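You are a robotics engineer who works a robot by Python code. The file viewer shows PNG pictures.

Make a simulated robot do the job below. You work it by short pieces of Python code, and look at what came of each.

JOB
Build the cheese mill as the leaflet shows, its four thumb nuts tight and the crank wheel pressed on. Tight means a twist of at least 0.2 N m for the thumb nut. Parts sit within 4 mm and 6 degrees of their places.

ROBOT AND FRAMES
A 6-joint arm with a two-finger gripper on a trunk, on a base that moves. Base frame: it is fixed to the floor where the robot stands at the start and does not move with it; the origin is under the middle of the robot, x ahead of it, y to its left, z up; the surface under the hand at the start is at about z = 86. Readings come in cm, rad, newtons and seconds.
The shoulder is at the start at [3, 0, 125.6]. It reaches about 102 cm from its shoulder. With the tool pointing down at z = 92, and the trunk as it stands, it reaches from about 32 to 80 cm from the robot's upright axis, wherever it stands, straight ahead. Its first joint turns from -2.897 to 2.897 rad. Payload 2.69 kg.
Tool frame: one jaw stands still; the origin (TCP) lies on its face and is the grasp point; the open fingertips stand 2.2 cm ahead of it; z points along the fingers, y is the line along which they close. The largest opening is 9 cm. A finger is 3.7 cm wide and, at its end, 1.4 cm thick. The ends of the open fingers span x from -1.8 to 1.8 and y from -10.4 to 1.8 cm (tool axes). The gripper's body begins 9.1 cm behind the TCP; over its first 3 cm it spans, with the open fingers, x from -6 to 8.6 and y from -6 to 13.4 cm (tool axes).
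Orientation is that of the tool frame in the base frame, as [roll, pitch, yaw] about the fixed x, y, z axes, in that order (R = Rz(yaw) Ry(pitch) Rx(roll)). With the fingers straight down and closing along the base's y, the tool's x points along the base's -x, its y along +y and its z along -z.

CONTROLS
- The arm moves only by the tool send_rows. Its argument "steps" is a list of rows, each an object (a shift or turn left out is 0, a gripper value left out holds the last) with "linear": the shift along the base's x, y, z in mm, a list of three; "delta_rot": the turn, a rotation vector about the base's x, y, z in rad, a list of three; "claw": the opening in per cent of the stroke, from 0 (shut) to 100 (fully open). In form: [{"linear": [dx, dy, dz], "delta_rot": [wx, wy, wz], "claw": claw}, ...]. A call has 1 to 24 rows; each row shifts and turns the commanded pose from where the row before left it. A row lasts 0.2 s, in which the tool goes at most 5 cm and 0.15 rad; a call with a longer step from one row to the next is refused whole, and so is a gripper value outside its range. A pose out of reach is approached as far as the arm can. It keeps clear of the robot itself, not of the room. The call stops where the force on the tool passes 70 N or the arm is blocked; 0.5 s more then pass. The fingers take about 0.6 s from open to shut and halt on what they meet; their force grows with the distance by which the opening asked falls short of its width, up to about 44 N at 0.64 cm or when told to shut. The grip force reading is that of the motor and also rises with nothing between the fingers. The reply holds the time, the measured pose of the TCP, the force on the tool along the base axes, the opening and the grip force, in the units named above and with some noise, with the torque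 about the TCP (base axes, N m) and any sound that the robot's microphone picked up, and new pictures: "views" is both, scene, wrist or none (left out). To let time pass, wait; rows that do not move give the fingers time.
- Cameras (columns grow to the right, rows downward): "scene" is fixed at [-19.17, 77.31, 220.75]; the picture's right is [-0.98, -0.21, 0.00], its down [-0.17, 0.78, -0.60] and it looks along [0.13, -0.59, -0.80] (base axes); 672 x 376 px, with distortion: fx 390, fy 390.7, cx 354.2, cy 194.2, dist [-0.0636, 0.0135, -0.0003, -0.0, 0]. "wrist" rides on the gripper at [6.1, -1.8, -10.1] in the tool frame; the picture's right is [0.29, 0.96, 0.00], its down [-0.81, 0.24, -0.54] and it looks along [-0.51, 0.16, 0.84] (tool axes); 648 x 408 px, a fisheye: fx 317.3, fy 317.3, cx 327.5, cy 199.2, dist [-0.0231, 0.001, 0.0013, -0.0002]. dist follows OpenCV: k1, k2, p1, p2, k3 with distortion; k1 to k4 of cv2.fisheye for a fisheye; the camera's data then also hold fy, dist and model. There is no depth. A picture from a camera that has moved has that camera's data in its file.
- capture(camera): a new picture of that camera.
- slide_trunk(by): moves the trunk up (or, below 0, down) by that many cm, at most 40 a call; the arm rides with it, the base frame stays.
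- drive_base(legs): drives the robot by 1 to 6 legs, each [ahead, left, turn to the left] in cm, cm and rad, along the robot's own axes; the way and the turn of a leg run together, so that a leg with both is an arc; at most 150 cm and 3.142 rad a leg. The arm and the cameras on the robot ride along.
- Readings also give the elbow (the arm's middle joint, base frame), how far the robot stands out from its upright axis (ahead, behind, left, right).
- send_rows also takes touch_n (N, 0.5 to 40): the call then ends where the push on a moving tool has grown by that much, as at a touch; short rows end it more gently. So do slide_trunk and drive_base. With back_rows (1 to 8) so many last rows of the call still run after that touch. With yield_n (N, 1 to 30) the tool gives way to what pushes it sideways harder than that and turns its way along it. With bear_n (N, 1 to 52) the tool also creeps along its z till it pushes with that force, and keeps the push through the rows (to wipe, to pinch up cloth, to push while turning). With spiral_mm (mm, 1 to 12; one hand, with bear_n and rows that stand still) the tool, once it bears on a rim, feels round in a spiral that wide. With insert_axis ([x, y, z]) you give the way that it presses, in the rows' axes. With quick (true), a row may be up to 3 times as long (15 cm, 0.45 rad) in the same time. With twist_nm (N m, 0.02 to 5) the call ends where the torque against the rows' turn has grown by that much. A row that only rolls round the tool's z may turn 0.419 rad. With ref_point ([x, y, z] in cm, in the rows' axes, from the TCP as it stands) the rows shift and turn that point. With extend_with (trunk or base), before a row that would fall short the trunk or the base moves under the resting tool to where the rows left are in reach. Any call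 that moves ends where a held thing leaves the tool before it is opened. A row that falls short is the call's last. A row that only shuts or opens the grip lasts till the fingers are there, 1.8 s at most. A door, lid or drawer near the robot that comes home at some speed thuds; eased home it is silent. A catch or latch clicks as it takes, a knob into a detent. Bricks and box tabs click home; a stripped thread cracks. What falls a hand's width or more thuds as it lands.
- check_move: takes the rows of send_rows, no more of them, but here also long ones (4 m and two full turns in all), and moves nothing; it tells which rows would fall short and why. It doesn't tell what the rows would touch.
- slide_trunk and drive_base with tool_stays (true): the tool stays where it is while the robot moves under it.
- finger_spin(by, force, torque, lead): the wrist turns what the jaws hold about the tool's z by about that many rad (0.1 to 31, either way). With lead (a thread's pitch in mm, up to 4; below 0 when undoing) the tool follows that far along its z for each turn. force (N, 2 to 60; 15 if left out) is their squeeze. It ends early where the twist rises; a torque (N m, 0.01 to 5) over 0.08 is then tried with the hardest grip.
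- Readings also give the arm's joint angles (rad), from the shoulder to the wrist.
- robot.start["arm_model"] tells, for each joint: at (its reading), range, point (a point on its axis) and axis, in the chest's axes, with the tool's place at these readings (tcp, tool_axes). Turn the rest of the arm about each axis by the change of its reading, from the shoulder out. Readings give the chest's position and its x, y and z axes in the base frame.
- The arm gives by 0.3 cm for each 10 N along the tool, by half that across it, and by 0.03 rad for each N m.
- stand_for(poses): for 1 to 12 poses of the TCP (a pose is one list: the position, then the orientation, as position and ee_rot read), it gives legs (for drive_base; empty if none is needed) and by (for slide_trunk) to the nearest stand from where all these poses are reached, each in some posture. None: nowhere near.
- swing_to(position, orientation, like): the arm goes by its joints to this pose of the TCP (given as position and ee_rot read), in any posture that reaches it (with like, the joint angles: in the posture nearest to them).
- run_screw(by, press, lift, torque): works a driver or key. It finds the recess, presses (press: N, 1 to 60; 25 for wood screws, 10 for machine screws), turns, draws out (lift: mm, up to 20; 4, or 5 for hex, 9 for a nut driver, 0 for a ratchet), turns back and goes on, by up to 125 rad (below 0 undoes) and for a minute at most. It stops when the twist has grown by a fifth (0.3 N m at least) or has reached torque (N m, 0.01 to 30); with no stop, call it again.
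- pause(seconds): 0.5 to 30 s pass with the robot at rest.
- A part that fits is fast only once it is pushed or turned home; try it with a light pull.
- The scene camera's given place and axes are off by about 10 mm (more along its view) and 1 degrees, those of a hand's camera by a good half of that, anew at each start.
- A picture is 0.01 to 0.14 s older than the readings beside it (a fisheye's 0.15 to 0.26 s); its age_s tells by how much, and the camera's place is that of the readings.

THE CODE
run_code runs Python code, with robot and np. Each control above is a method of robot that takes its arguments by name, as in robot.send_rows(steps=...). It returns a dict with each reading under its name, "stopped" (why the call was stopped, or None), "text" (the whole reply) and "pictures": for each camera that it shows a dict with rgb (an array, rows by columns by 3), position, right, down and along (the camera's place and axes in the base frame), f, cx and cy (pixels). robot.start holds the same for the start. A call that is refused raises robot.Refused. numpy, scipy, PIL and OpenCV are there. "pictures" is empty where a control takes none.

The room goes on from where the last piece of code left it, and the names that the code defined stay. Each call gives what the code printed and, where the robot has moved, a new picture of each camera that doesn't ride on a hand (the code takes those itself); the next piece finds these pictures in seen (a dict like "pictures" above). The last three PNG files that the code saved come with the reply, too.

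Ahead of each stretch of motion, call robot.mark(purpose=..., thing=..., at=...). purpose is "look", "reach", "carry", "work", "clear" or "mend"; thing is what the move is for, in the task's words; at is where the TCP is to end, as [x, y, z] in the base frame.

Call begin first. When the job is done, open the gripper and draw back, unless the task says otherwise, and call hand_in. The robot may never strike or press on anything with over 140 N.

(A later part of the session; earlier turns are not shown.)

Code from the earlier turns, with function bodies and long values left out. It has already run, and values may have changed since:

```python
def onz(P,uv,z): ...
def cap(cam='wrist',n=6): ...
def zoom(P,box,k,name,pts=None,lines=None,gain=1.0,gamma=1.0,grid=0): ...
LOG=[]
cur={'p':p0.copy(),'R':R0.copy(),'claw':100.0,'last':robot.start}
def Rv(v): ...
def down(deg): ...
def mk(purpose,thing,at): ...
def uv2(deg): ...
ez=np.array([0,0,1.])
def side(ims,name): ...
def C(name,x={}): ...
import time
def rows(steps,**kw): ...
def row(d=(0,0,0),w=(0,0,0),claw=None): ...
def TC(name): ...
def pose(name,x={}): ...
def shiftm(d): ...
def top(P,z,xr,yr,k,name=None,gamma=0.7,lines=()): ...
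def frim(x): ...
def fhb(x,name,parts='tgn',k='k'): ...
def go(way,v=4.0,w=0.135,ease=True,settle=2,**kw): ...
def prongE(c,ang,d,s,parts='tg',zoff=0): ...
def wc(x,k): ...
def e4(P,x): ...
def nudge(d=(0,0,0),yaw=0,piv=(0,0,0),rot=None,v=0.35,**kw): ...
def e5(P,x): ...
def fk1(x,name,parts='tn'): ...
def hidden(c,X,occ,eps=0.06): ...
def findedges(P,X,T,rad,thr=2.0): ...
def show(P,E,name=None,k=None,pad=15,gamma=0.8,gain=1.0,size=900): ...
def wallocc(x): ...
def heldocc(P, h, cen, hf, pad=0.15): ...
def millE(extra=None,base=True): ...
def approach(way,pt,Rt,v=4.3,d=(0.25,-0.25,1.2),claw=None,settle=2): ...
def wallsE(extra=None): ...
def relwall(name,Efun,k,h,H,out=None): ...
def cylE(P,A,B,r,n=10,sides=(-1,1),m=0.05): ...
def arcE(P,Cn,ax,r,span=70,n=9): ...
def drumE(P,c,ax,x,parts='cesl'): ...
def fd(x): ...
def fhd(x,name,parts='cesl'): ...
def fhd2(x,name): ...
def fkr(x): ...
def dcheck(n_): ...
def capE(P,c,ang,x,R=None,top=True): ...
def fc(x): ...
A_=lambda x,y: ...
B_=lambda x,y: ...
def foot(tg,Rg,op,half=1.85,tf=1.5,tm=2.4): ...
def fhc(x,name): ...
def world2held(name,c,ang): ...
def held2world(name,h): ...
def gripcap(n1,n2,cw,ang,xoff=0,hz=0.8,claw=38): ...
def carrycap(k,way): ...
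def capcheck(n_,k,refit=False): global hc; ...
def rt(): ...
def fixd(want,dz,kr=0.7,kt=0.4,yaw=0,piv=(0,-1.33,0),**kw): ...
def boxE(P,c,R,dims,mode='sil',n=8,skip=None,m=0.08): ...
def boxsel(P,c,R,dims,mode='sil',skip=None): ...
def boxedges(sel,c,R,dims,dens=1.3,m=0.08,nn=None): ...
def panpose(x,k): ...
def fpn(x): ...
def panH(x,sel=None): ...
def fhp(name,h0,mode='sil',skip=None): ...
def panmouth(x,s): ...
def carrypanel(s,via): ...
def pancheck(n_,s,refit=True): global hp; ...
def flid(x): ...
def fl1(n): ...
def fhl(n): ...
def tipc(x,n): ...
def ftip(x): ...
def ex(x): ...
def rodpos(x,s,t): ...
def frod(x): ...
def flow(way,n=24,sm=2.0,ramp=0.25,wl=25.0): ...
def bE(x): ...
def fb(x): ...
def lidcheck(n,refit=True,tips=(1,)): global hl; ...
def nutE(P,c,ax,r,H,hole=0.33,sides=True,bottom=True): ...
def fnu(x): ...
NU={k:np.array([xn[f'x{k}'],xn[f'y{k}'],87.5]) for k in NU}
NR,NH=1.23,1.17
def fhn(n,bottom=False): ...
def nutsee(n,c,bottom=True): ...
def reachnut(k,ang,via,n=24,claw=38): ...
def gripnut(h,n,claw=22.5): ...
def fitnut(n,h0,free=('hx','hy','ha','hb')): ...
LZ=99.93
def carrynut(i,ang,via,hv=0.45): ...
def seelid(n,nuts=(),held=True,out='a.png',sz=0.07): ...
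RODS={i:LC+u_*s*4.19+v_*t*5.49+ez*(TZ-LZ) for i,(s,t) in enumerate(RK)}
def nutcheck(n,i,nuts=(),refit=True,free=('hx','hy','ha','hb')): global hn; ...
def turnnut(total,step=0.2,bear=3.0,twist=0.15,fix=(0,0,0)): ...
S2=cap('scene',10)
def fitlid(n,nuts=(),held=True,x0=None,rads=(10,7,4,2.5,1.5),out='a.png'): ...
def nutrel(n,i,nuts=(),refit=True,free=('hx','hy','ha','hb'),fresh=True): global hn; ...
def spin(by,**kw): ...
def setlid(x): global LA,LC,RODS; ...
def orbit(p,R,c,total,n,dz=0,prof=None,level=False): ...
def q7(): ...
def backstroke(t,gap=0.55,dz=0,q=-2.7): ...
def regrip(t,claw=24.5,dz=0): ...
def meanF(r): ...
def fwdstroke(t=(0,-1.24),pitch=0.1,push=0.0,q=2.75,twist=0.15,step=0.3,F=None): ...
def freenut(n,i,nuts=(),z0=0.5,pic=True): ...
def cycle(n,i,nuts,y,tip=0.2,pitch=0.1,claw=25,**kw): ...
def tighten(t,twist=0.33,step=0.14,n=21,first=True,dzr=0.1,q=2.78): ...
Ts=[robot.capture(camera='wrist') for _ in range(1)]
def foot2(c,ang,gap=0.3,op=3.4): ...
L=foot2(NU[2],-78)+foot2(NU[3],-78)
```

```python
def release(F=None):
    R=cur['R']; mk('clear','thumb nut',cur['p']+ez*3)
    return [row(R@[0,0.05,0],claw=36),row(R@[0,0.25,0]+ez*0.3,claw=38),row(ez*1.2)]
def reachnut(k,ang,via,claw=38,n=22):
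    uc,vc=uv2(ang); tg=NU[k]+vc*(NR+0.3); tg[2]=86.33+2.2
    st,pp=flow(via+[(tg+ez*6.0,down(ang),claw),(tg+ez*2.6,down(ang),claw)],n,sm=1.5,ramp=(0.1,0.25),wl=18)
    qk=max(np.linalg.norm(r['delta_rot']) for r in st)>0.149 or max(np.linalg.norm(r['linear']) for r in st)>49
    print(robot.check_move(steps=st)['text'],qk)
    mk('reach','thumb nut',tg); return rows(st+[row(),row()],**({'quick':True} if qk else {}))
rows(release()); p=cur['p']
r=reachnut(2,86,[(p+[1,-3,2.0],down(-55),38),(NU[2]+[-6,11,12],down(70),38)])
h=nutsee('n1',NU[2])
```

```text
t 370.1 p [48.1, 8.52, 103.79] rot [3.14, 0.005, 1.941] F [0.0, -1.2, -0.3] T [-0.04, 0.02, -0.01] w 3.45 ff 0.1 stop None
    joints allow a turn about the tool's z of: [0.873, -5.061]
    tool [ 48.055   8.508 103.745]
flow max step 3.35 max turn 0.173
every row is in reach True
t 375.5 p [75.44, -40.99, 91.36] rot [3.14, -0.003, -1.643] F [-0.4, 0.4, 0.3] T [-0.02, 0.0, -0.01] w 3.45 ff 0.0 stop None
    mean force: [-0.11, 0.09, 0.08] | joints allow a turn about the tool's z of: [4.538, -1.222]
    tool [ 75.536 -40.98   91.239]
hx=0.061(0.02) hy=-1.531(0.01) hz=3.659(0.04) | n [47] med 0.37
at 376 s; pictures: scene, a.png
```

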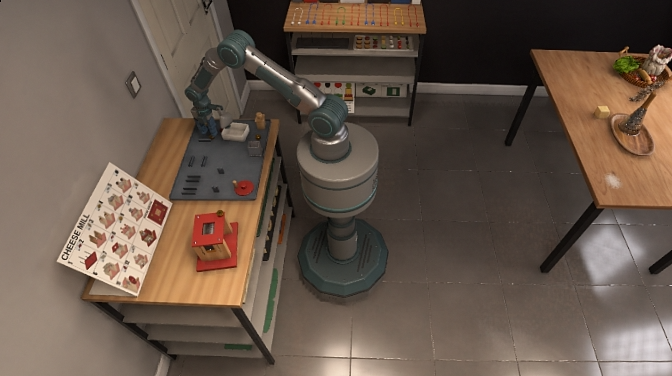

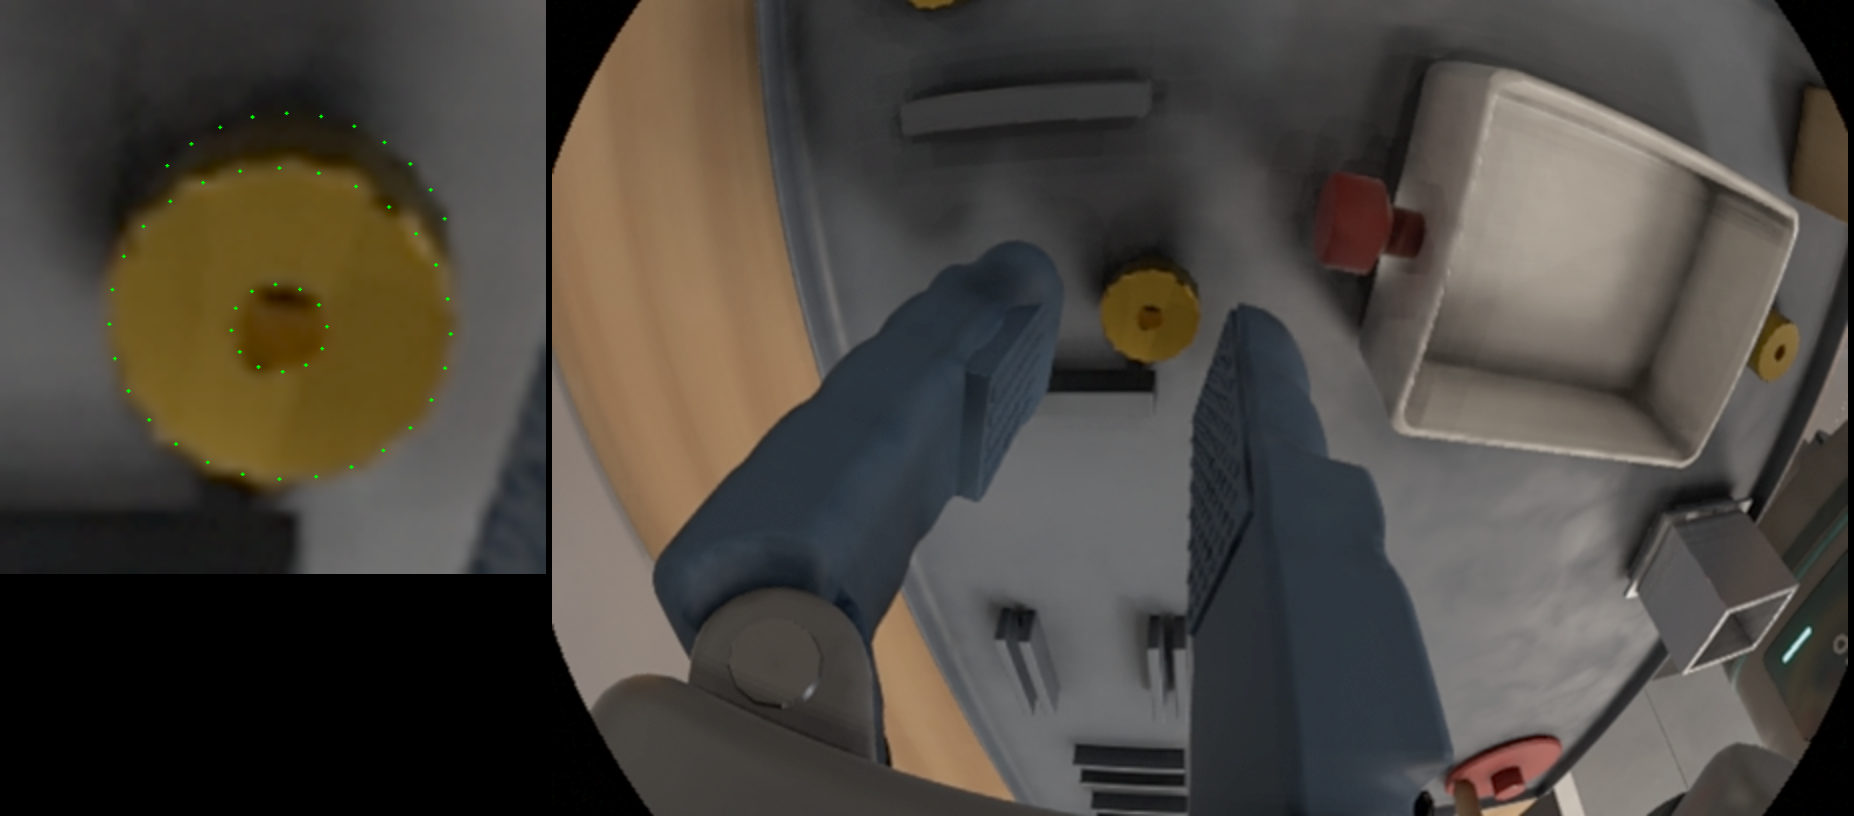

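```python
P=C('n1'); p,R=pose('n1')
K=np.array([R.T@(onz(P,np.array([[(a-552)/2,b/2]]),z)[0]-p) for a,b,z in ((1318,262,88.4),(1365,275,88.6),(1318,262,89.2))]); print(K)
assert (K[:,0]>2.3).all() or (K[:,1]>2.4).all()
hn=gripnut(h,'n2')
```

```text
[[2.915 1.788 2.849]
 [3.027 2.896 2.651]
 [3.143 1.563 2.049]]
t 377.9 p [75.57, -41.22, 88.59] rot [3.139, -0.003, -1.643] F [-0.5, -0.4, 1.9] T [0.02, 0.0, -0.01] w 3.03 ff 0.0 stop stopped in row 9: the force on the tool changed by as much as was asked; the commanded pose now lies on the row's line, as far along as the tool got
    joints allow a turn about the tool's z of: [4.538, -1.222] | stopped in row 9: the force on the tool changed by as much as was asked; the commanded pose now lies on the row's line, as far along as the tool got
    tool [ 75.644 -41.091  88.554]
t 379.9 p [75.77, -41.08, 89.22] rot [3.137, 0.0, -1.644] F [-0.1, -1.0, -0.4] T [-0.01, 0.0, -0.02] w 2.38 ff 28.2 stop None
    mean force: [0.23, 0.14, -0.55] | joints allow a turn about the tool's z of: [4.538, -1.222]
    tool [ 75.721 -41.042  89.254]
hx=0.140(0.02) hy=-1.194(0.01) hz=0.878(0.04) ha=1.744(0.67) hb=0.590(0.60) | n [47] med 0.31
at 380 s; pictures: scene, a.png
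```

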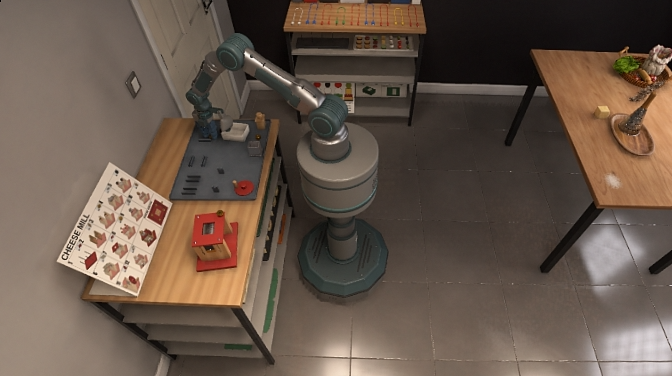

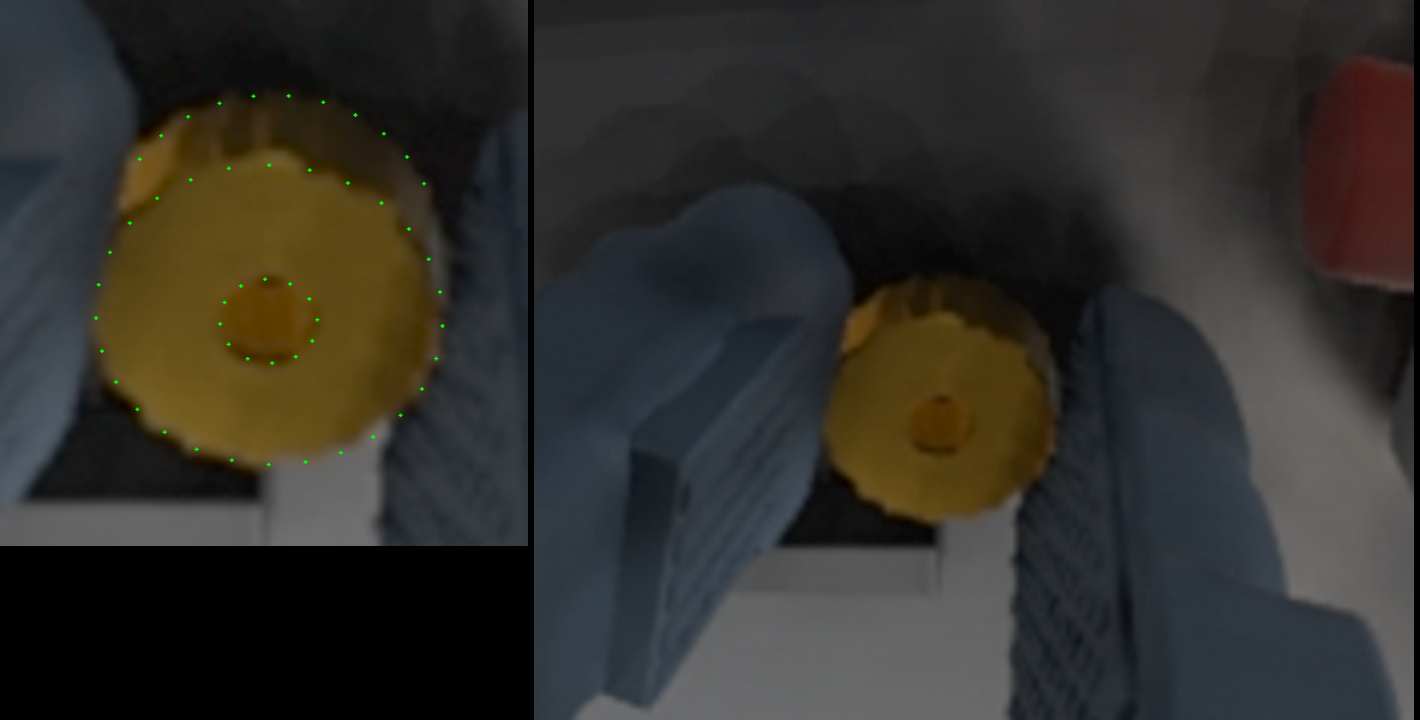

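```python
setlid(dict(x=48.58,y=14.61,a=20.68)); ROFF=np.array([0.04,-0.02,0])
def carrynut(i,ang,via,hv=0.4):
    Rt=down(ang); pt=RODS[i]+ROFF+ez*(NH+hv)-Rt@[hn['hx'],hn['hy'],hn['hz']]
    st,pp=flow(via+[(pt+ez*3.4+shiftm((0.3,-1.0,0)),down(ang-5)),(pt+ez*1.0,Rt)],24,sm=1.5,ramp=(0.12,0.2),wl=22)
    qk=max(np.linalg.norm(r['delta_rot']) for r in st)>0.149
    print(robot.check_move(steps=st)['text'],qk)
    mk('carry','thumb nut',pt-ez*(hv+0.25)); r=rows(st,**({'quick':True} if qk else {})); assert not r['stopped']
    d=pt-cur['p']; r=rows([row(d*0.4),row(d*0.35),row(d*0.25),row(),row()]); print(cur['p']-pt,r['joint angles']); return r
hn,_=fitnut('n2',dict(hn,hz=1.1,hx=0.02))
p=cur['p']
r=carrynut(3,207,[(p+[0,0.3,4.5],down(90)),(p+[-7,15,14.5],down(130))])
d=nutrel('n3',3,(0,))
```

```text
hx=0.030(0.01) hy=-1.185(0.01) ha=0.870(0.57) hb=-0.125(0.50) r=1.256(0.01) | n [48] med 0.36
flow max step 3.58 max turn 0.131
every row is in reach False
t 385.2 p [51.16, 20.34, 104.39] rot [-3.139, 0.001, 0.476] F [-0.5, 1.2, -1.2] T [-0.03, 0.02, 0.01] w 2.44 ff 28.7 stop None
    joints allow a turn about the tool's z of: [5.585, -0.175]
    tool [ 51.124  20.351 104.358]
t 386.9 p [51.02, 19.9, 103.38] rot [-3.139, 0.001, 0.476] F [-0.5, 0.2, -0.3] T [0.01, -0.02, -0.02] w 2.41 ff 28.4 stop None
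    mean force: [-0.42, -0.06, -0.52] | joints allow a turn about the tool's z of: [5.585, -0.175]
    tool [ 51.1    19.934 103.375]
[-0.012 -0.203  0.075] [-0.932, 0.757, 0.0, 1.473, 0.003, 0.908, -2.684]
hx=0.022(0.01) hy=-1.223(0.01) ha=0.442(0.52) hb=0.960(0.43) r=1.238(0.00) | n [51] med 0.25
x=48.506(0.01) y=14.598(0.01) z=99.931(0.01) a=20.861(0.09) | n [77] med 0.18
nut bottom - lid hole [ 0.103 -0.167  1.178] axis lean [-0.533 -0.947] tool lean [ 0.118 -0.114]
at 387 s; pictures: scene, a.png
```

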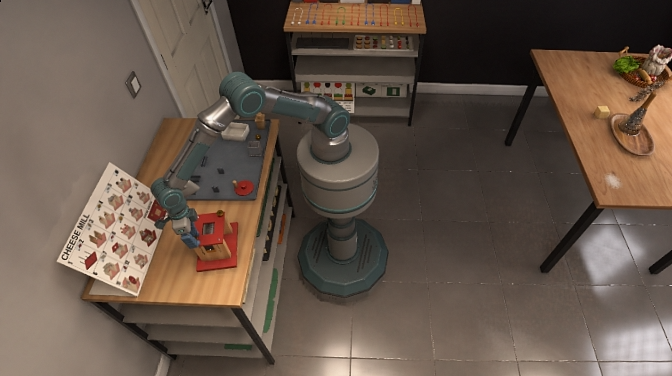

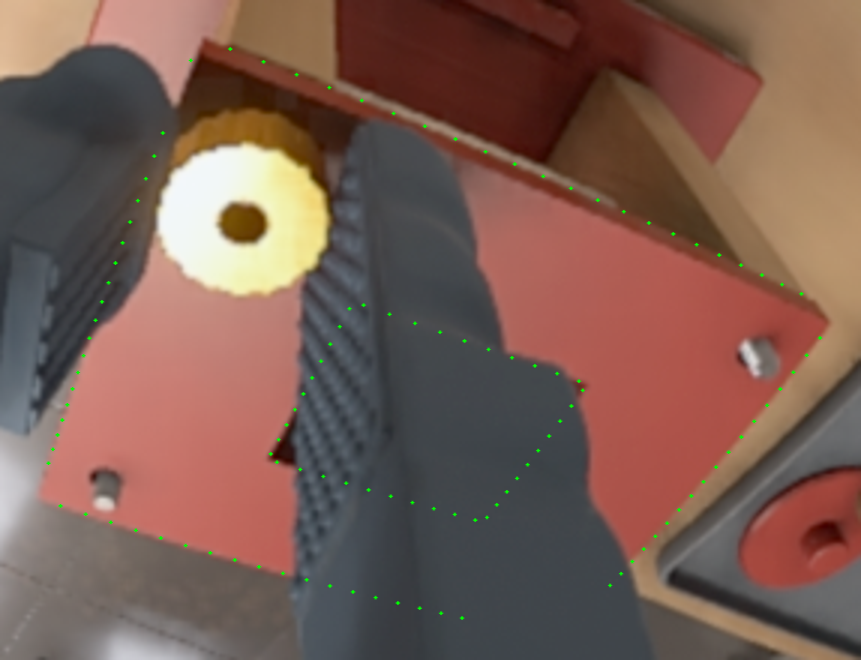

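```python
def setnut(n,i,nuts,d):
    e=(d-ROFF)[:2]; p0=cur['p'].copy()
    r=rows([row([-e[0]*0.55,-e[1]*0.55,-0.08]),row([-e[0]*0.4,-e[1]*0.4,-0.08])]+[row(-ez*0.13)]*9,touch_n=3.5)
    time.sleep(0.3); print('went',cur['p']-p0); return nutrel(n,i,nuts)
import time
d=setnut('n4',3,(0,),d)
```

```text
t 389.1 p [51.12, 20.0, 102.71] rot [-3.141, 0.002, 0.474] F [-0.7, 1.4, -1.2] T [0.01, -0.02, 0.0] w 2.41 ff 28.4 stop stopped in row 8: the force on the tool changed by as much as was asked; the commanded pose now lies on the row's line, as far along as the tool got
    joints allow a turn about the tool's z of: [5.585, -0.175] | stopped in row 8: the force on the tool changed by as much as was asked; the commanded pose now lies on the row's line, as far along as the tool got
    tool [ 51.077  20.097 102.724]
went [-0.023  0.163 -0.651]
hx=0.056(0.01) hy=-1.226(0.01) ha=0.125(0.51) hb=0.844(0.42) r=1.234(0.00) | n [51] med 0.21
x=48.501(0.01) y=14.617(0.01) z=100.023(0.01) a=20.803(0.09) | n [71] med 0.18
nut bottom - lid hole [ 0.11  -0.014  0.432] axis lean [-0.587 -0.478] tool lean [0.107 0.018]
at 389 s; pictures: scene, a.png
```

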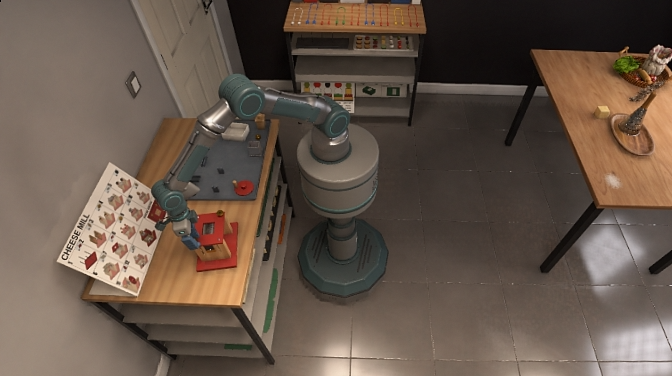

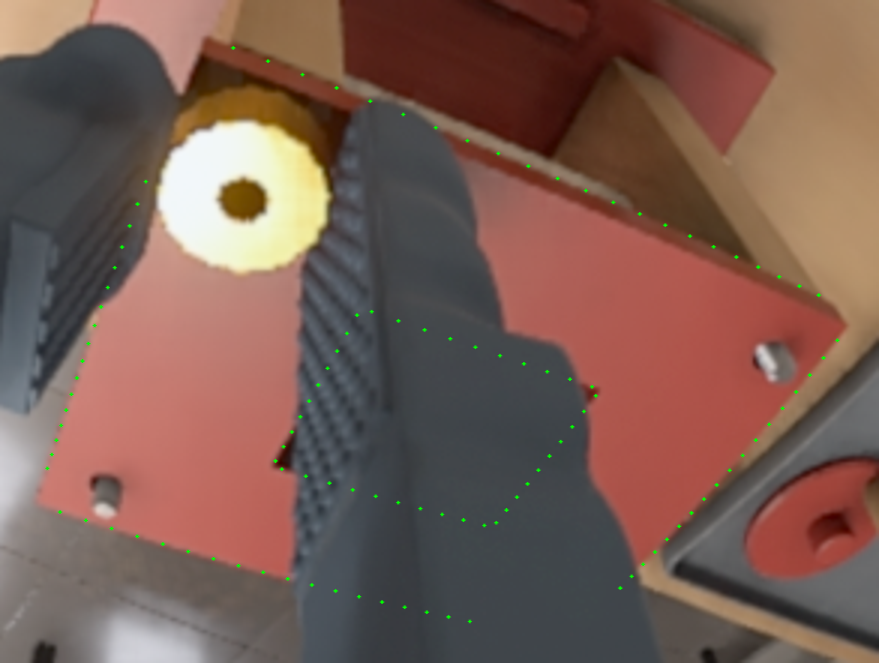

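```python
mk('work','thumb nut',RODS[3]+ez*1.6)
q0=q7(); r=fwdstroke(t=(hn['hx'],-1.23),push=0.08,q=2.8,twist=0.2,F=np.zeros(3)); TURN=q7()-q0
y=freenut('n5',3,(0,),0.36)
```

```text
t 394.3 p [51.82, 20.81, 102.59] rot [3.141, -0.004, 1.272] F [0.2, 3.5, -0.9] T [0.06, -0.06, -0.01] w 2.41 ff 27.4 stop None
    mean force: [0.62, 3.74, -1.33] | joints allow a turn about the tool's z of: [0.175, -5.76]
    tool [ 51.779  20.855 102.556]
    q7 2.805
    twist about nut 0.036
x=48.539(0.01) y=14.673(0.01) z=99.946(0.01) a=20.007(0.11) | n [63] med 0.11
dx=0.010(0.01) dy=-0.024(0.02) h=0.315(0.03) | n [50] med 0.3
  nut top in tool [ 0.02  -1.232  1.126] fixed tip over lid 0.41 nut gap 0.31
at 394 s; pictures: scene, a.png
```

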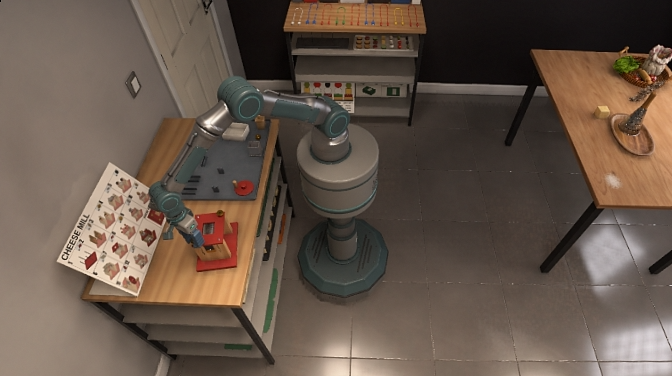

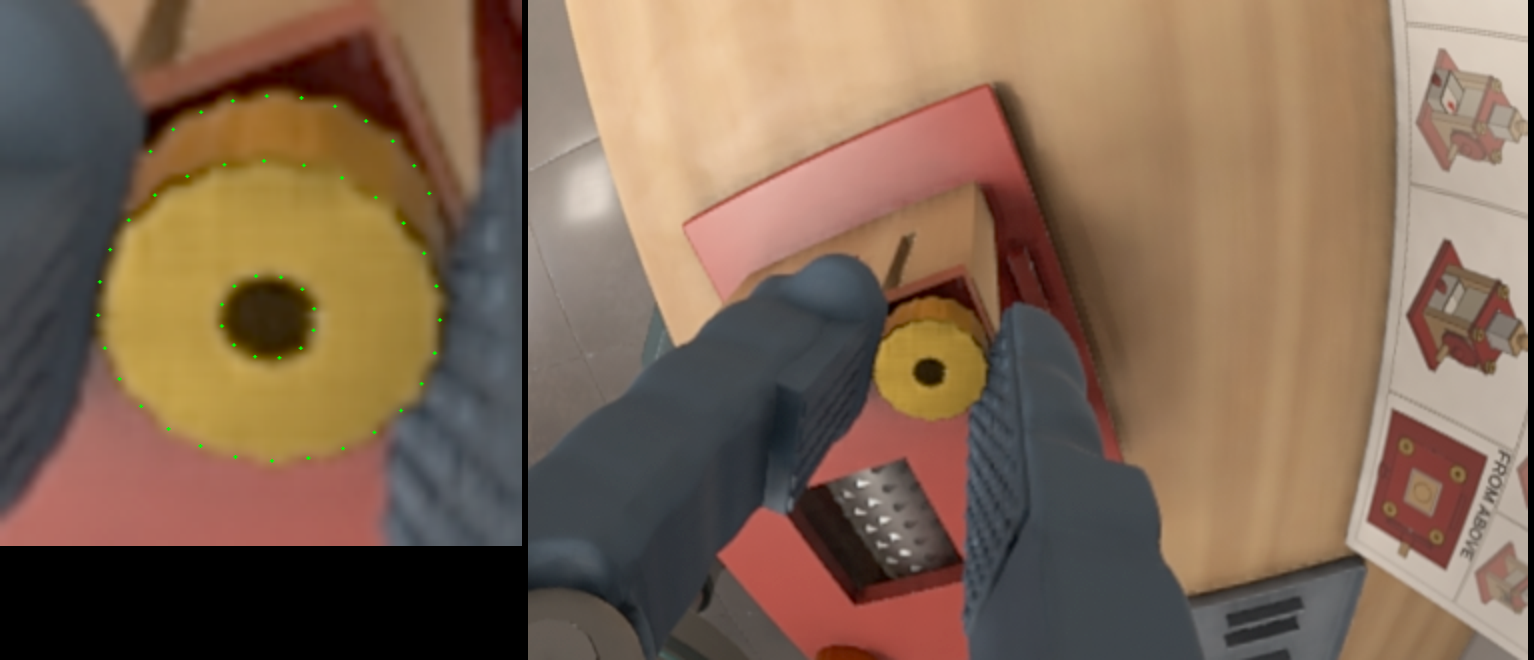

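```python
import io,contextlib
def tipof(y): return (y['tip']+cur['p'][2]-2.2-LZ)/2
def nutxy(n,h):
    "nut axis in the tool, from its own outline at the counted height"
    p,R=pose(n); T=TC(n); T['occ']=None; z=p[2]-(LZ+h+NH)
    def fn(x): return [(T,nutE(T,np.array([x['x'],x['y'],z]),-ez,1.24,NH,0.345))]
    return fn
def cycle(n,i,nuts,y,tip,claw=25,fwd=True):
    global TURN
    F=meanF(cur['last']); t=y['t'][:2]+(cur['R'].T@F)[:2]/35; h=0.43-TURN/2/np.pi*0.1
    backstroke(t,dz=max(0,0.22-tipof(y)),q=-2.78); y1=freenut(n+'a',i,nuts,h,pic=False)
    assert abs(y1['t'][0])<0.55 and -2.3<y1['t'][1]<-1.28
    regrip(y1['t'],claw=claw,dz=tip-tipof(y1)); y2=freenut(n+'c',i,nuts,h,pic=False)
    if not fwd: return None,y2
    q0=q7(); r=fwdstroke(t=(y2['t'][0],-1.24),push=np.clip(tipof(y2)-tip,-0.06,0.06),q=2.8,twist=0.2); TURN+=q7()-q0
    return r,freenut(n+'b',i,nuts,max(h-0.09,0))
def quiet(f,*a,**k):
    b=io.StringIO()
    try:
        with contextlib.redirect_stdout(b): o=f(*a,**k)
    finally:
        for l in b.getvalue().split('\n'):
            if l.startswith('t ') or 'mean force' in l or 'nut top' in l or 'twist' in l or 'stopped' in l: print(l.split('| joints')[0][:170])
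    return o
for k,tip in enumerate((0.27,0.21,0.2)):
    r,y=quiet(cycle,f'n{6+k}',3,(0,),y,tip); print('TURN',TURN)
    if r['stopped']: break
```

```text
t 398.4 p [51.56, 19.78, 102.7] rot [-3.138, 0.006, 0.578] F [0.2, -0.4, -0.2] T [0.05, 0.02, -0.01] w 3.59 ff 0.1 stop None
    mean force: [0.56, -0.06, 0.07] 
  nut top in tool [-0.12  -1.773  1.292] fixed tip over lid 0.51 nut gap 0.26
t 400.1 p [51.2, 20.07, 102.34] rot [-3.14, 0.005, 0.576] F [1.8, 1.0, 1.5] T [-0.07, -0.08, 0.0] w 2.46 ff 16.8 stop None
    mean force: [1.76, 1.7, 1.16] 
  nut top in tool [ 0.069 -1.245  0.997] fixed tip over lid 0.15 nut gap 0.19
t 405.8 p [51.81, 20.79, 102.34] rot [-3.138, 0.002, 1.276] F [1.9, 0.2, -0.1] T [0.04, -0.08, -0.03] w 2.45 ff 15.2 stop None
    mean force: [0.99, 0.02, -0.11] 
    twist about nut -0.026
  nut top in tool [ 0.033 -1.248  0.911] fixed tip over lid 0.09 nut gap 0.21
TURN 11.074
t 409.8 p [51.48, 19.63, 102.44] rot [-3.141, 0.005, 0.574] F [-0.9, 0.6, 0.0] T [-0.02, 0.0, 0.0] w 3.55 ff 0.1 stop None
    mean force: [-0.1, 0.18, 0.27] 
  nut top in tool [ 0.112 -1.802  1.136] fixed tip over lid 0.25 nut gap 0.15
t 411.4 p [51.22, 20.08, 102.38] rot [3.139, -0.003, 0.574] F [-1.3, 1.4, -0.9] T [-0.13, -0.12, -0.03] w 2.49 ff 16.7 stop None
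    mean force: [-1.1, 1.12, -0.1] 
  nut top in tool [-0.014 -1.254  1.051] fixed tip over lid 0.21 nut gap 0.18
t 416.4 p [51.77, 20.79, 102.23] rot [-3.141, 0.003, 1.275] F [-5.4, -0.2, 0.3] T [-0.05, -0.04, -0.01] w 2.49 ff 17.0 stop None
    mean force: [-3.78, -0.73, 0.09] 
    twist about nut -0.032
  nut top in tool [-0.186 -1.208  1.344] fixed tip over lid 0.26 nut gap -0.06
TURN 16.654
t 420.5 p [51.35, 19.51, 102.46] rot [-3.142, -0.002, 0.582] F [0.6, 0.4, 1.0] T [0.0, -0.02, 0.0] w 3.61 ff 0.1 stop None
    mean force: [0.36, 0.12, -0.1] 
  nut top in tool [ 0.159 -1.872  1.155] fixed tip over lid 0.2 nut gap 0.08
t 422.1 p [51.2, 20.13, 102.31] rot [3.139, 0.0, 0.58] F [-1.2, 3.8, -0.1] T [0.01, -0.02, 0.01] w 2.51 ff 13.4 stop None
    mean force: [-1.1, 2.74, 0.05] 
  nut top in tool [ 0.019 -1.24   1.158] fixed tip over lid 0.2 nut gap 0.07
t 427.0 p [51.84, 20.85, 102.4] rot [-3.141, -0.004, 1.275] F [2.0, 0.4, 2.0] T [0.09, 0.01, -0.01] w 2.45 ff 10.6 stop None
    mean force: [2.14, 0.64, 1.77] 
    twist about nut 0.006
  nut top in tool [-0.016 -1.236  1.157] fixed tip over lid 0.17 nut gap 0.05
TURN 22.238
at 427 s; pictures: scene, a.png
```

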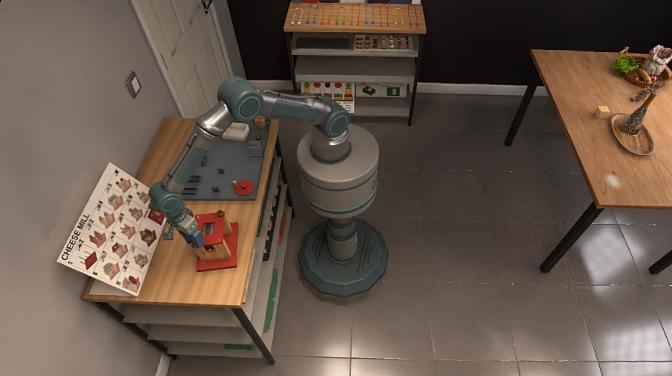

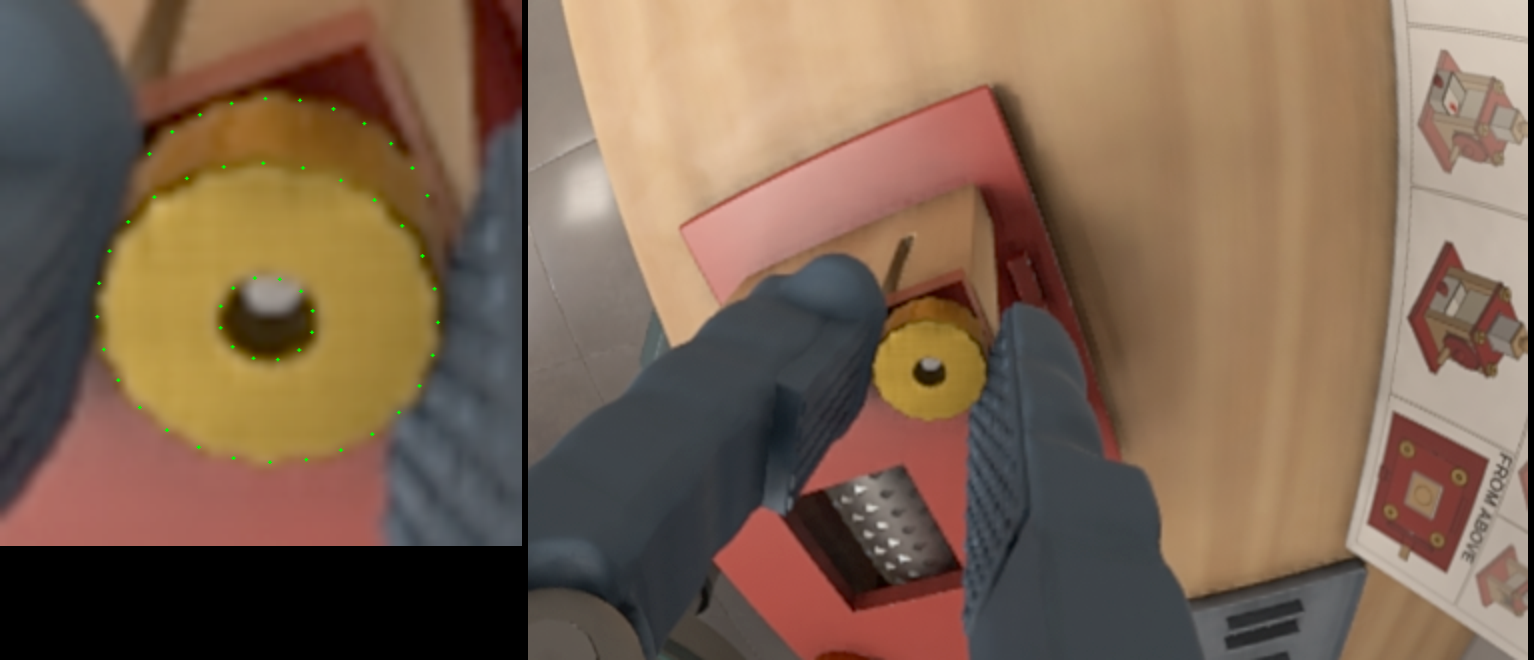

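```python
def twistnow(t=(0,-1.22)):
    r=cur['last']; F=meanF(r); c=cur['R']@[t[0],t[1],1.5]; return (np.array(r['ft_torque'])-np.cross(c/100,F))[2]
def laststroke(n,i,nuts,y):
    global TURN
    _,y2=cycle(n,i,nuts,y,0.16,claw=0,fwd=False); t=(y2['t'][0],-1.22)
    q0=q7(); r=tighten(t,first=False,twist=0.36,step=0.148,n=22); TURN+=q7()-q0
    return t,r
t,r=quiet(laststroke,'n9',3,(0,),y); print(TURN,q7(),twistnow(t))
y=freenut('n10',3,(0,),0.0)
```

```text
t 431.1 p [51.55, 19.55, 102.41] rot [-3.14, 0.004, 0.58] F [0.5, 1.0, 0.1] T [-0.02, -0.04, -0.03] w 3.52 ff 0.1 stop None
    mean force: [0.11, 0.01, -0.35] 
  nut top in tool [ 0.046 -1.907  1.191] fixed tip over lid 0.16 nut gap -0.0
t 432.8 p [51.28, 20.12, 102.43] rot [3.135, 0.009, 0.573] F [-2.6, -2.0, 0.2] T [-0.13, -0.08, 0.04] w 2.42 ff 43.5 stop None
    mean force: [-1.83, -1.68, -0.2] 
  nut top in tool [-0.013 -1.213  1.255] fixed tip over lid 0.23 nut gap -0.0
t 438.9 p [50.0, 22.39, 102.29] rot [-3.14, 0.001, -2.675] F [0.9, 6.1, -0.8] T [-0.01, 0.01, 0.26] w 2.42 ff 43.7 stop None
    mean force: [2.0, 5.41, 0.55] 
    turned 3.281 q7 0.504 twist about nut 0.208
25.519 0.504 0.2078870189339103
x=48.492(0.01) y=14.788(0.01) z=99.994(0.01) a=20.207(0.09) | n [60] med 0.32
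dx=0.065(0.01) dy=-0.093(0.01) h=-0.117(0.03) | n [45] med 0.38
  nut top in tool [ 0.033 -1.188  1.226] fixed tip over lid 0.08 nut gap -0.12
at 439 s; pictures: scene, a.png
```

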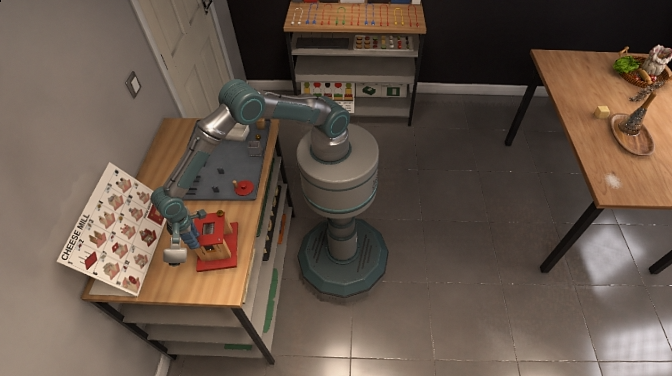

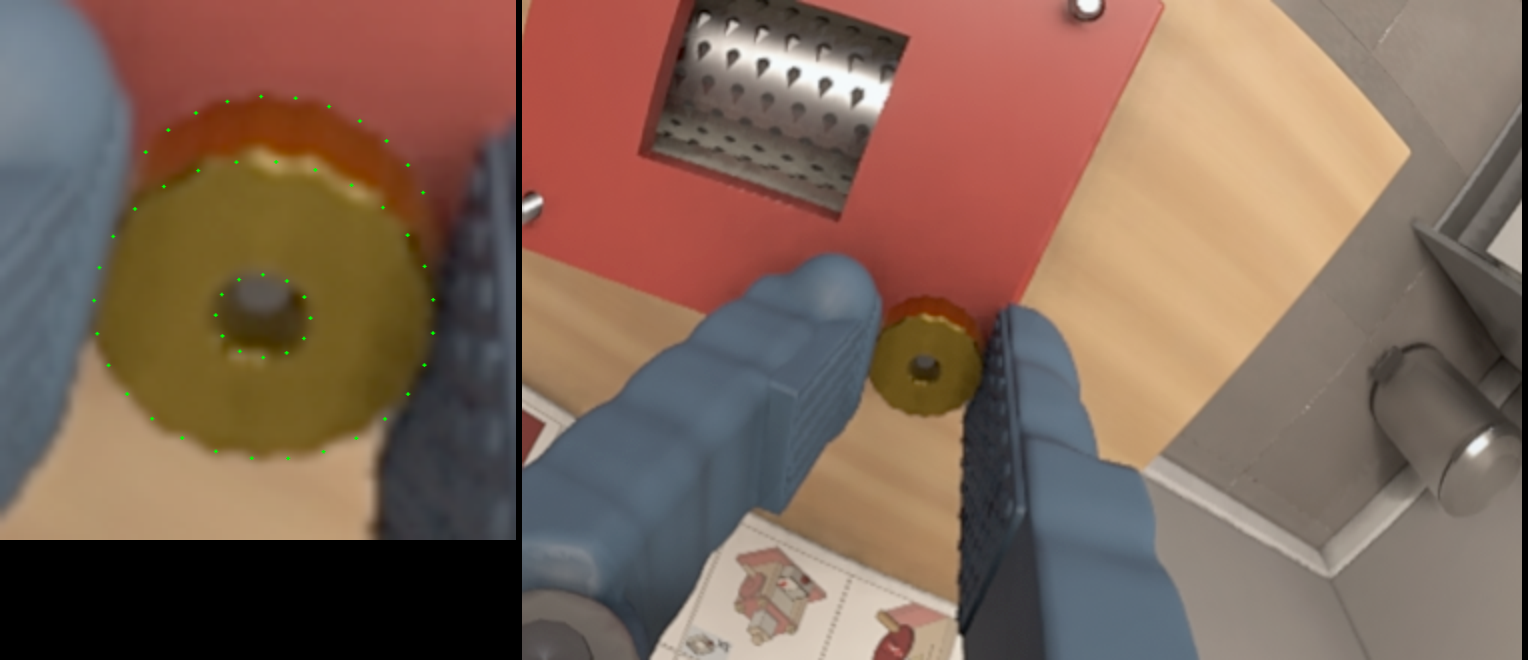

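```python
r=tighten(t,first=False,twist=0.28,step=0.08,n=6)
```

```text
t 441.0 p [50.63, 22.5, 102.39] rot [-3.14, 0.003, 3.126] F [3.9, -2.0, 0.7] T [-0.01, 0.0, 0.24] w 2.42 ff 43.8 stop None
    mean force: [3.51, -2.13, -0.37] | joints allow a turn about the tool's z of: [1.92, -4.014]
    tool [ 50.709  22.504 102.382]
    turned 0.482 q7 0.986 twist about nut 0.197
at 441 s; pictures: scene
```

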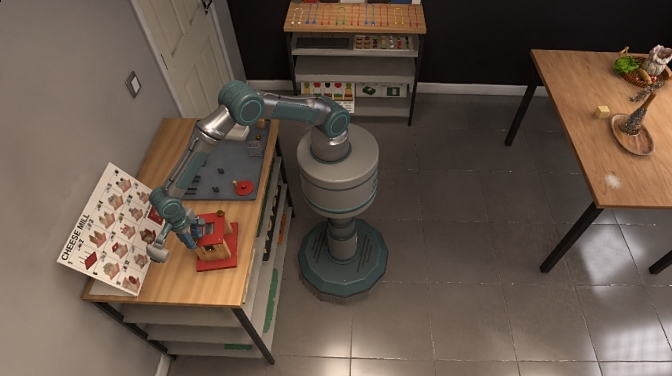

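```python
y=freenut('n11',3,(0,),0.0); print(y['lid'])
side([zoom(C(n),(268,145,338,215),11,None,gamma=0.7) for n in ('n10','n11')],'b.png')
S3=cap('scene',10); side([zoom(S2,(180,200,250,280),9,None),zoom(S3,(180,200,250,280),9,None)],'c.png')
```

```text
x=48.635(0.01) y=14.680(0.01) z=99.942(0.01) a=20.602(0.10) | n [74] med 0.17
dx=0.009(0.02) dy=-0.013(0.01) h=0.073(0.03) | n [43] med 0.29
  nut top in tool [ 0.062 -1.222  1.199] fixed tip over lid 0.24 nut gap 0.07
{'x': 48.63469167481757, 'y': 14.680397022972315, 'z': 99.9422805440212, 'a': 20.601862476169657}
at 441 s; pictures: a.png, b.png, c.png
```

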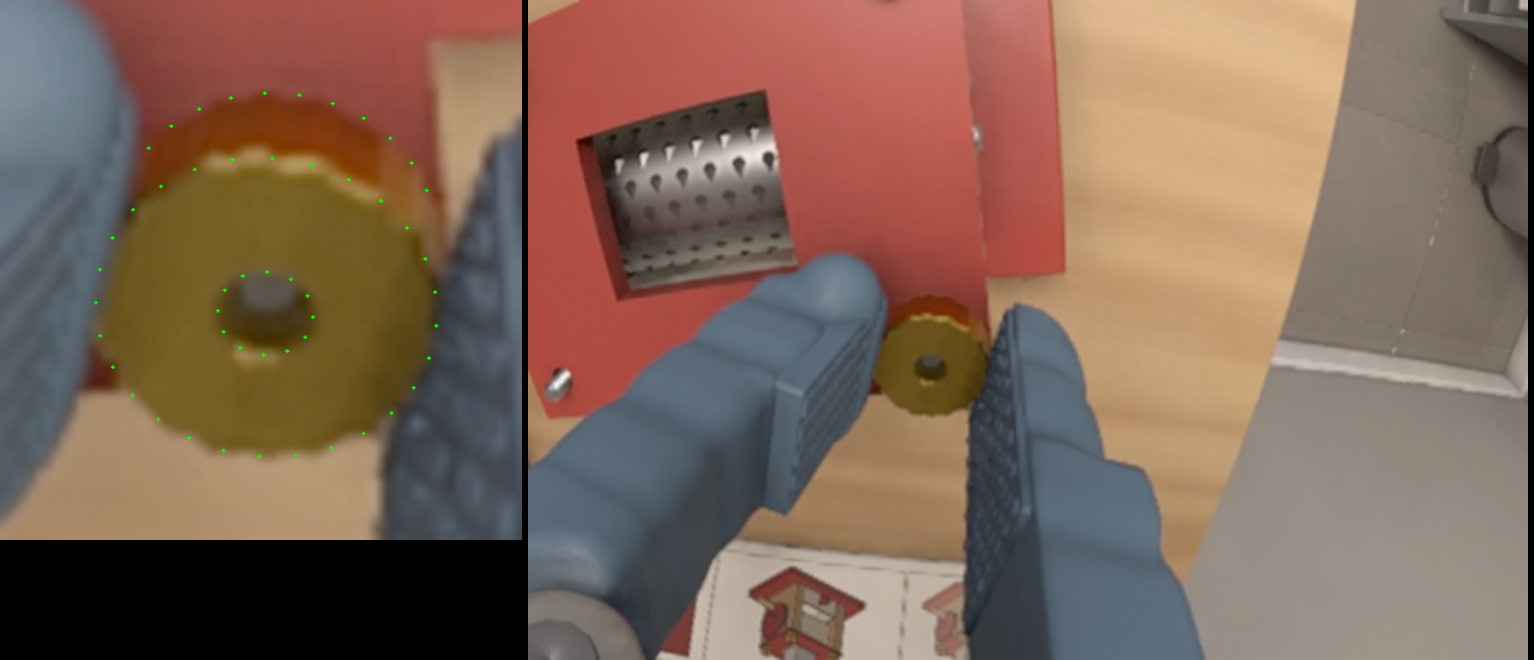

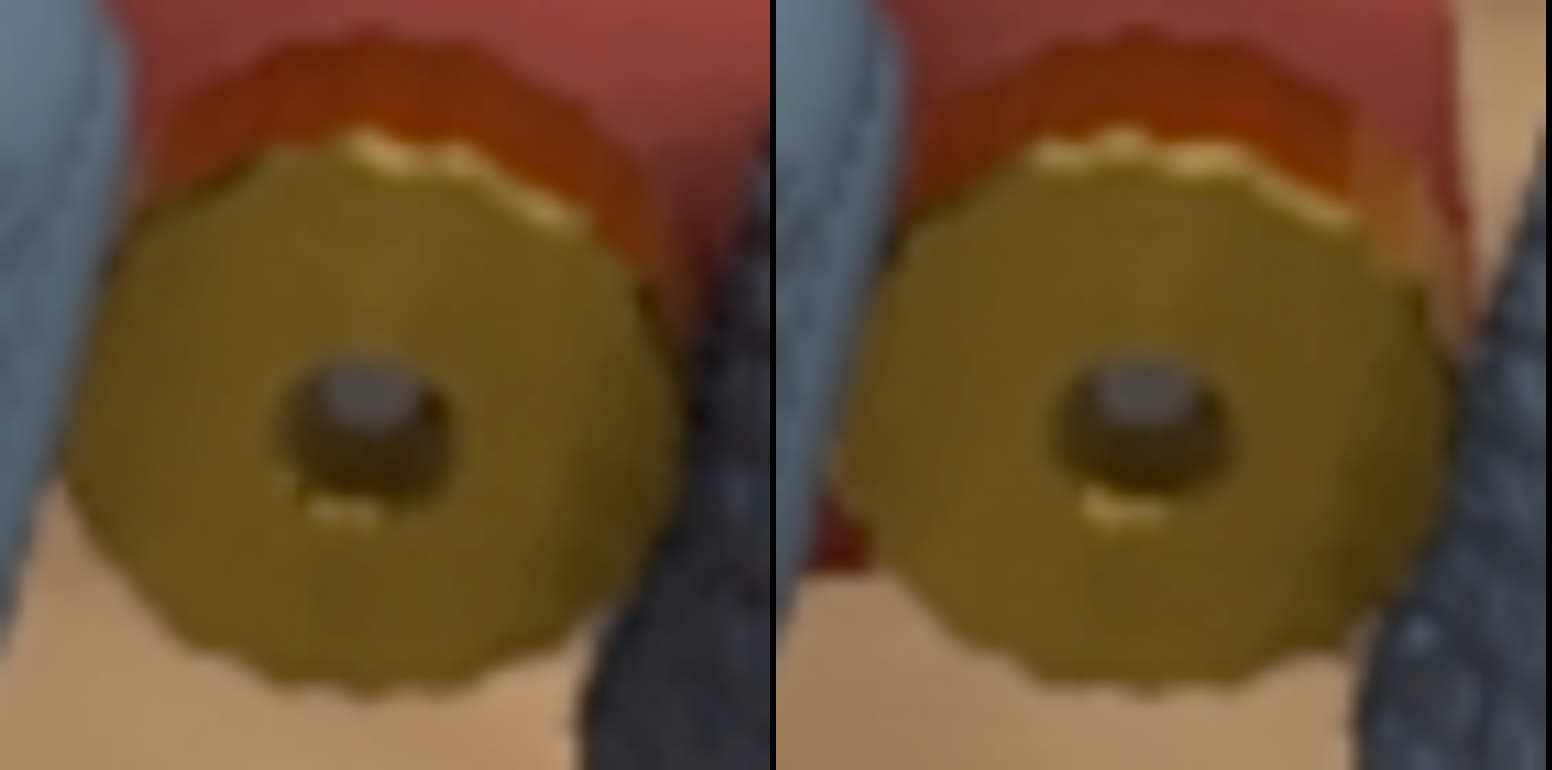

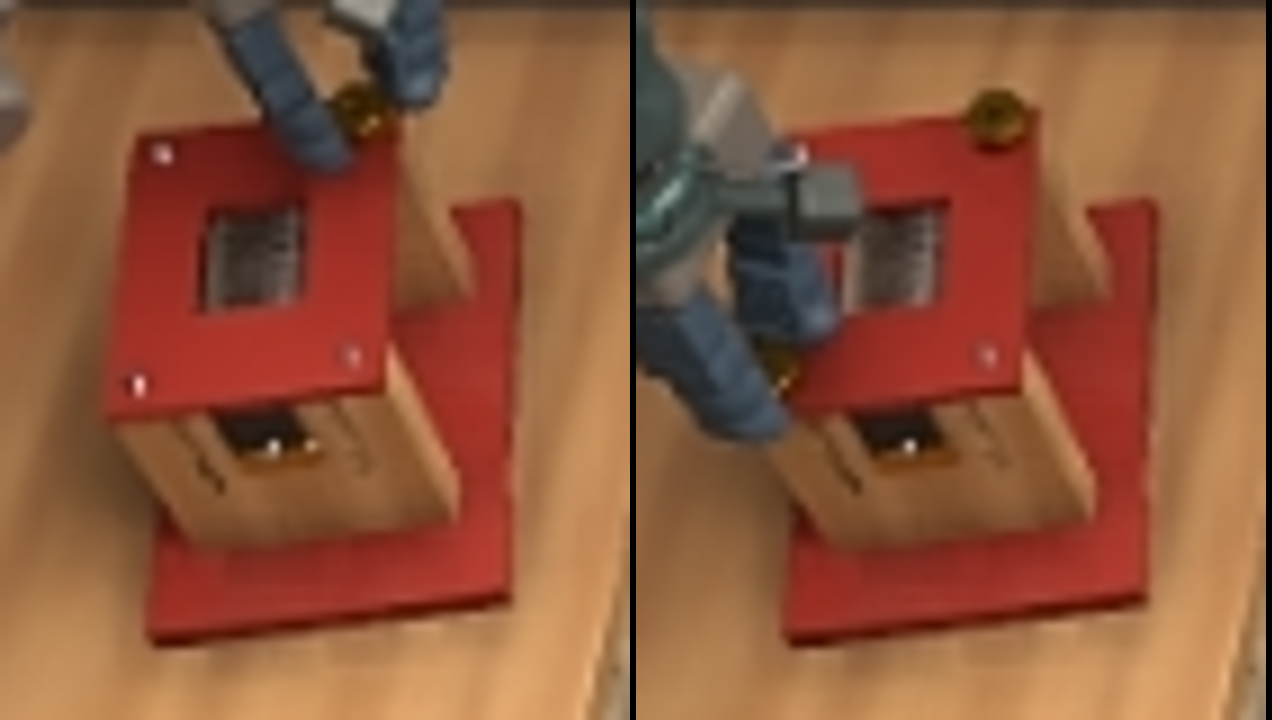

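```python
r=tighten((0.04,-1.22),first=False,twist=0.28,step=0.07,n=6)
```

```text
t 442.4 p [50.94, 22.59, 102.47] rot [-3.135, 0.001, 2.892] F [0.4, 0.4, -0.1] T [0.02, -0.04, 0.0] w 0.0 ff 33.5 stop stopped in row 5: the held thing left the tool; the commanded pose is now the measured one
    joints allow a turn about the tool's z of: [1.745, -4.189] | stopped in row 5: the held thing left the tool; the commanded pose is now the measured one
    tool [ 50.913  22.582 102.483]
    turned 0.227 q7 1.213 twist about nut -0.003
at 442 s; pictures: scene
```

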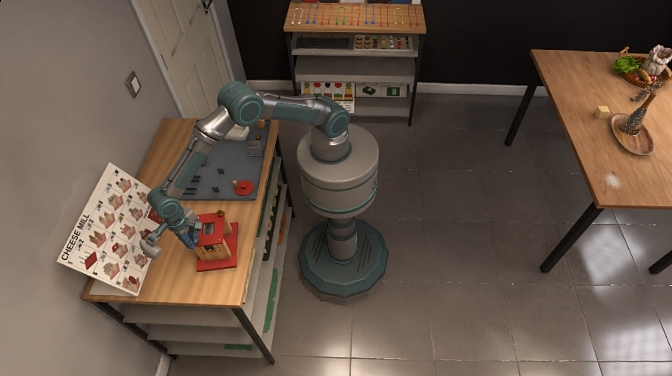

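```python
TILT=5.5
def tilted(yaw): return down(yaw)@Rv(np.radians([-TILT,0,0]))
def yawof(R): return np.degrees(np.arctan2(-R[1,0],-R[0,0]))
NC=RODS[3]*[1,1,0]+ez*(LZ+NH); 
p,R=pose('n11'); NC=p+R@y['t']; NC[2]=LZ+NH
yw=yawof(cur['R'])+20; Rt=tilted(yw); vc=uv2(yw)[1]
pt=NC+vc*(1.23+0.35)-Rt@[0,0,1.0]
mk('mend','thumb nut',pt)
go([(cur['p']+ez*1.0+cur['R']@[0,0.15,0],None,0),(pt+ez*1.1,Rt,38),(pt+ez*0.9,Rt,38),(pt+ez*0.05,Rt,38)],v=0.6,w=0.12,settle=2)
y=freenut('n12',3,(0,),0.0); print(y['lid'],q7())
```

```text
t 444.4 p [50.67, 22.67, 102.27] rot [3.043, 0.001, -3.037] F [0.1, -0.4, 2.3] T [0.02, -0.03, 0.01] w 3.4 ff 0.1 stop None
    mean force: [0.08, -0.19, 2.12] | joints allow a turn about the tool's z of: [2.094, -3.665]
    tool [ 50.647  22.587 102.248] err [ 0.16 -0.17  0.1 ] [ 0.14 -0.02  0.36] q [-0.939, 0.78, 0.0, 1.466, 0.089, 0.82, 0.777]
x=48.616(0.01) y=14.674(0.00) z=99.947(0.01) a=20.516(0.08) | n [70] med 0.13
dx=0.002(0.01) dy=-0.026(0.01) h=0.077(0.03) | n [50] med 0.33
  nut top in tool [ 0.169 -1.415  0.919] fixed tip over lid 0.1 nut gap 0.08
{'x': 48.61583760758503, 'y': 14.674430910386047, 'z': 99.94731493560562, 'a': 20.516399912146962} 0.777
at 444 s; pictures: scene, a.png
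```

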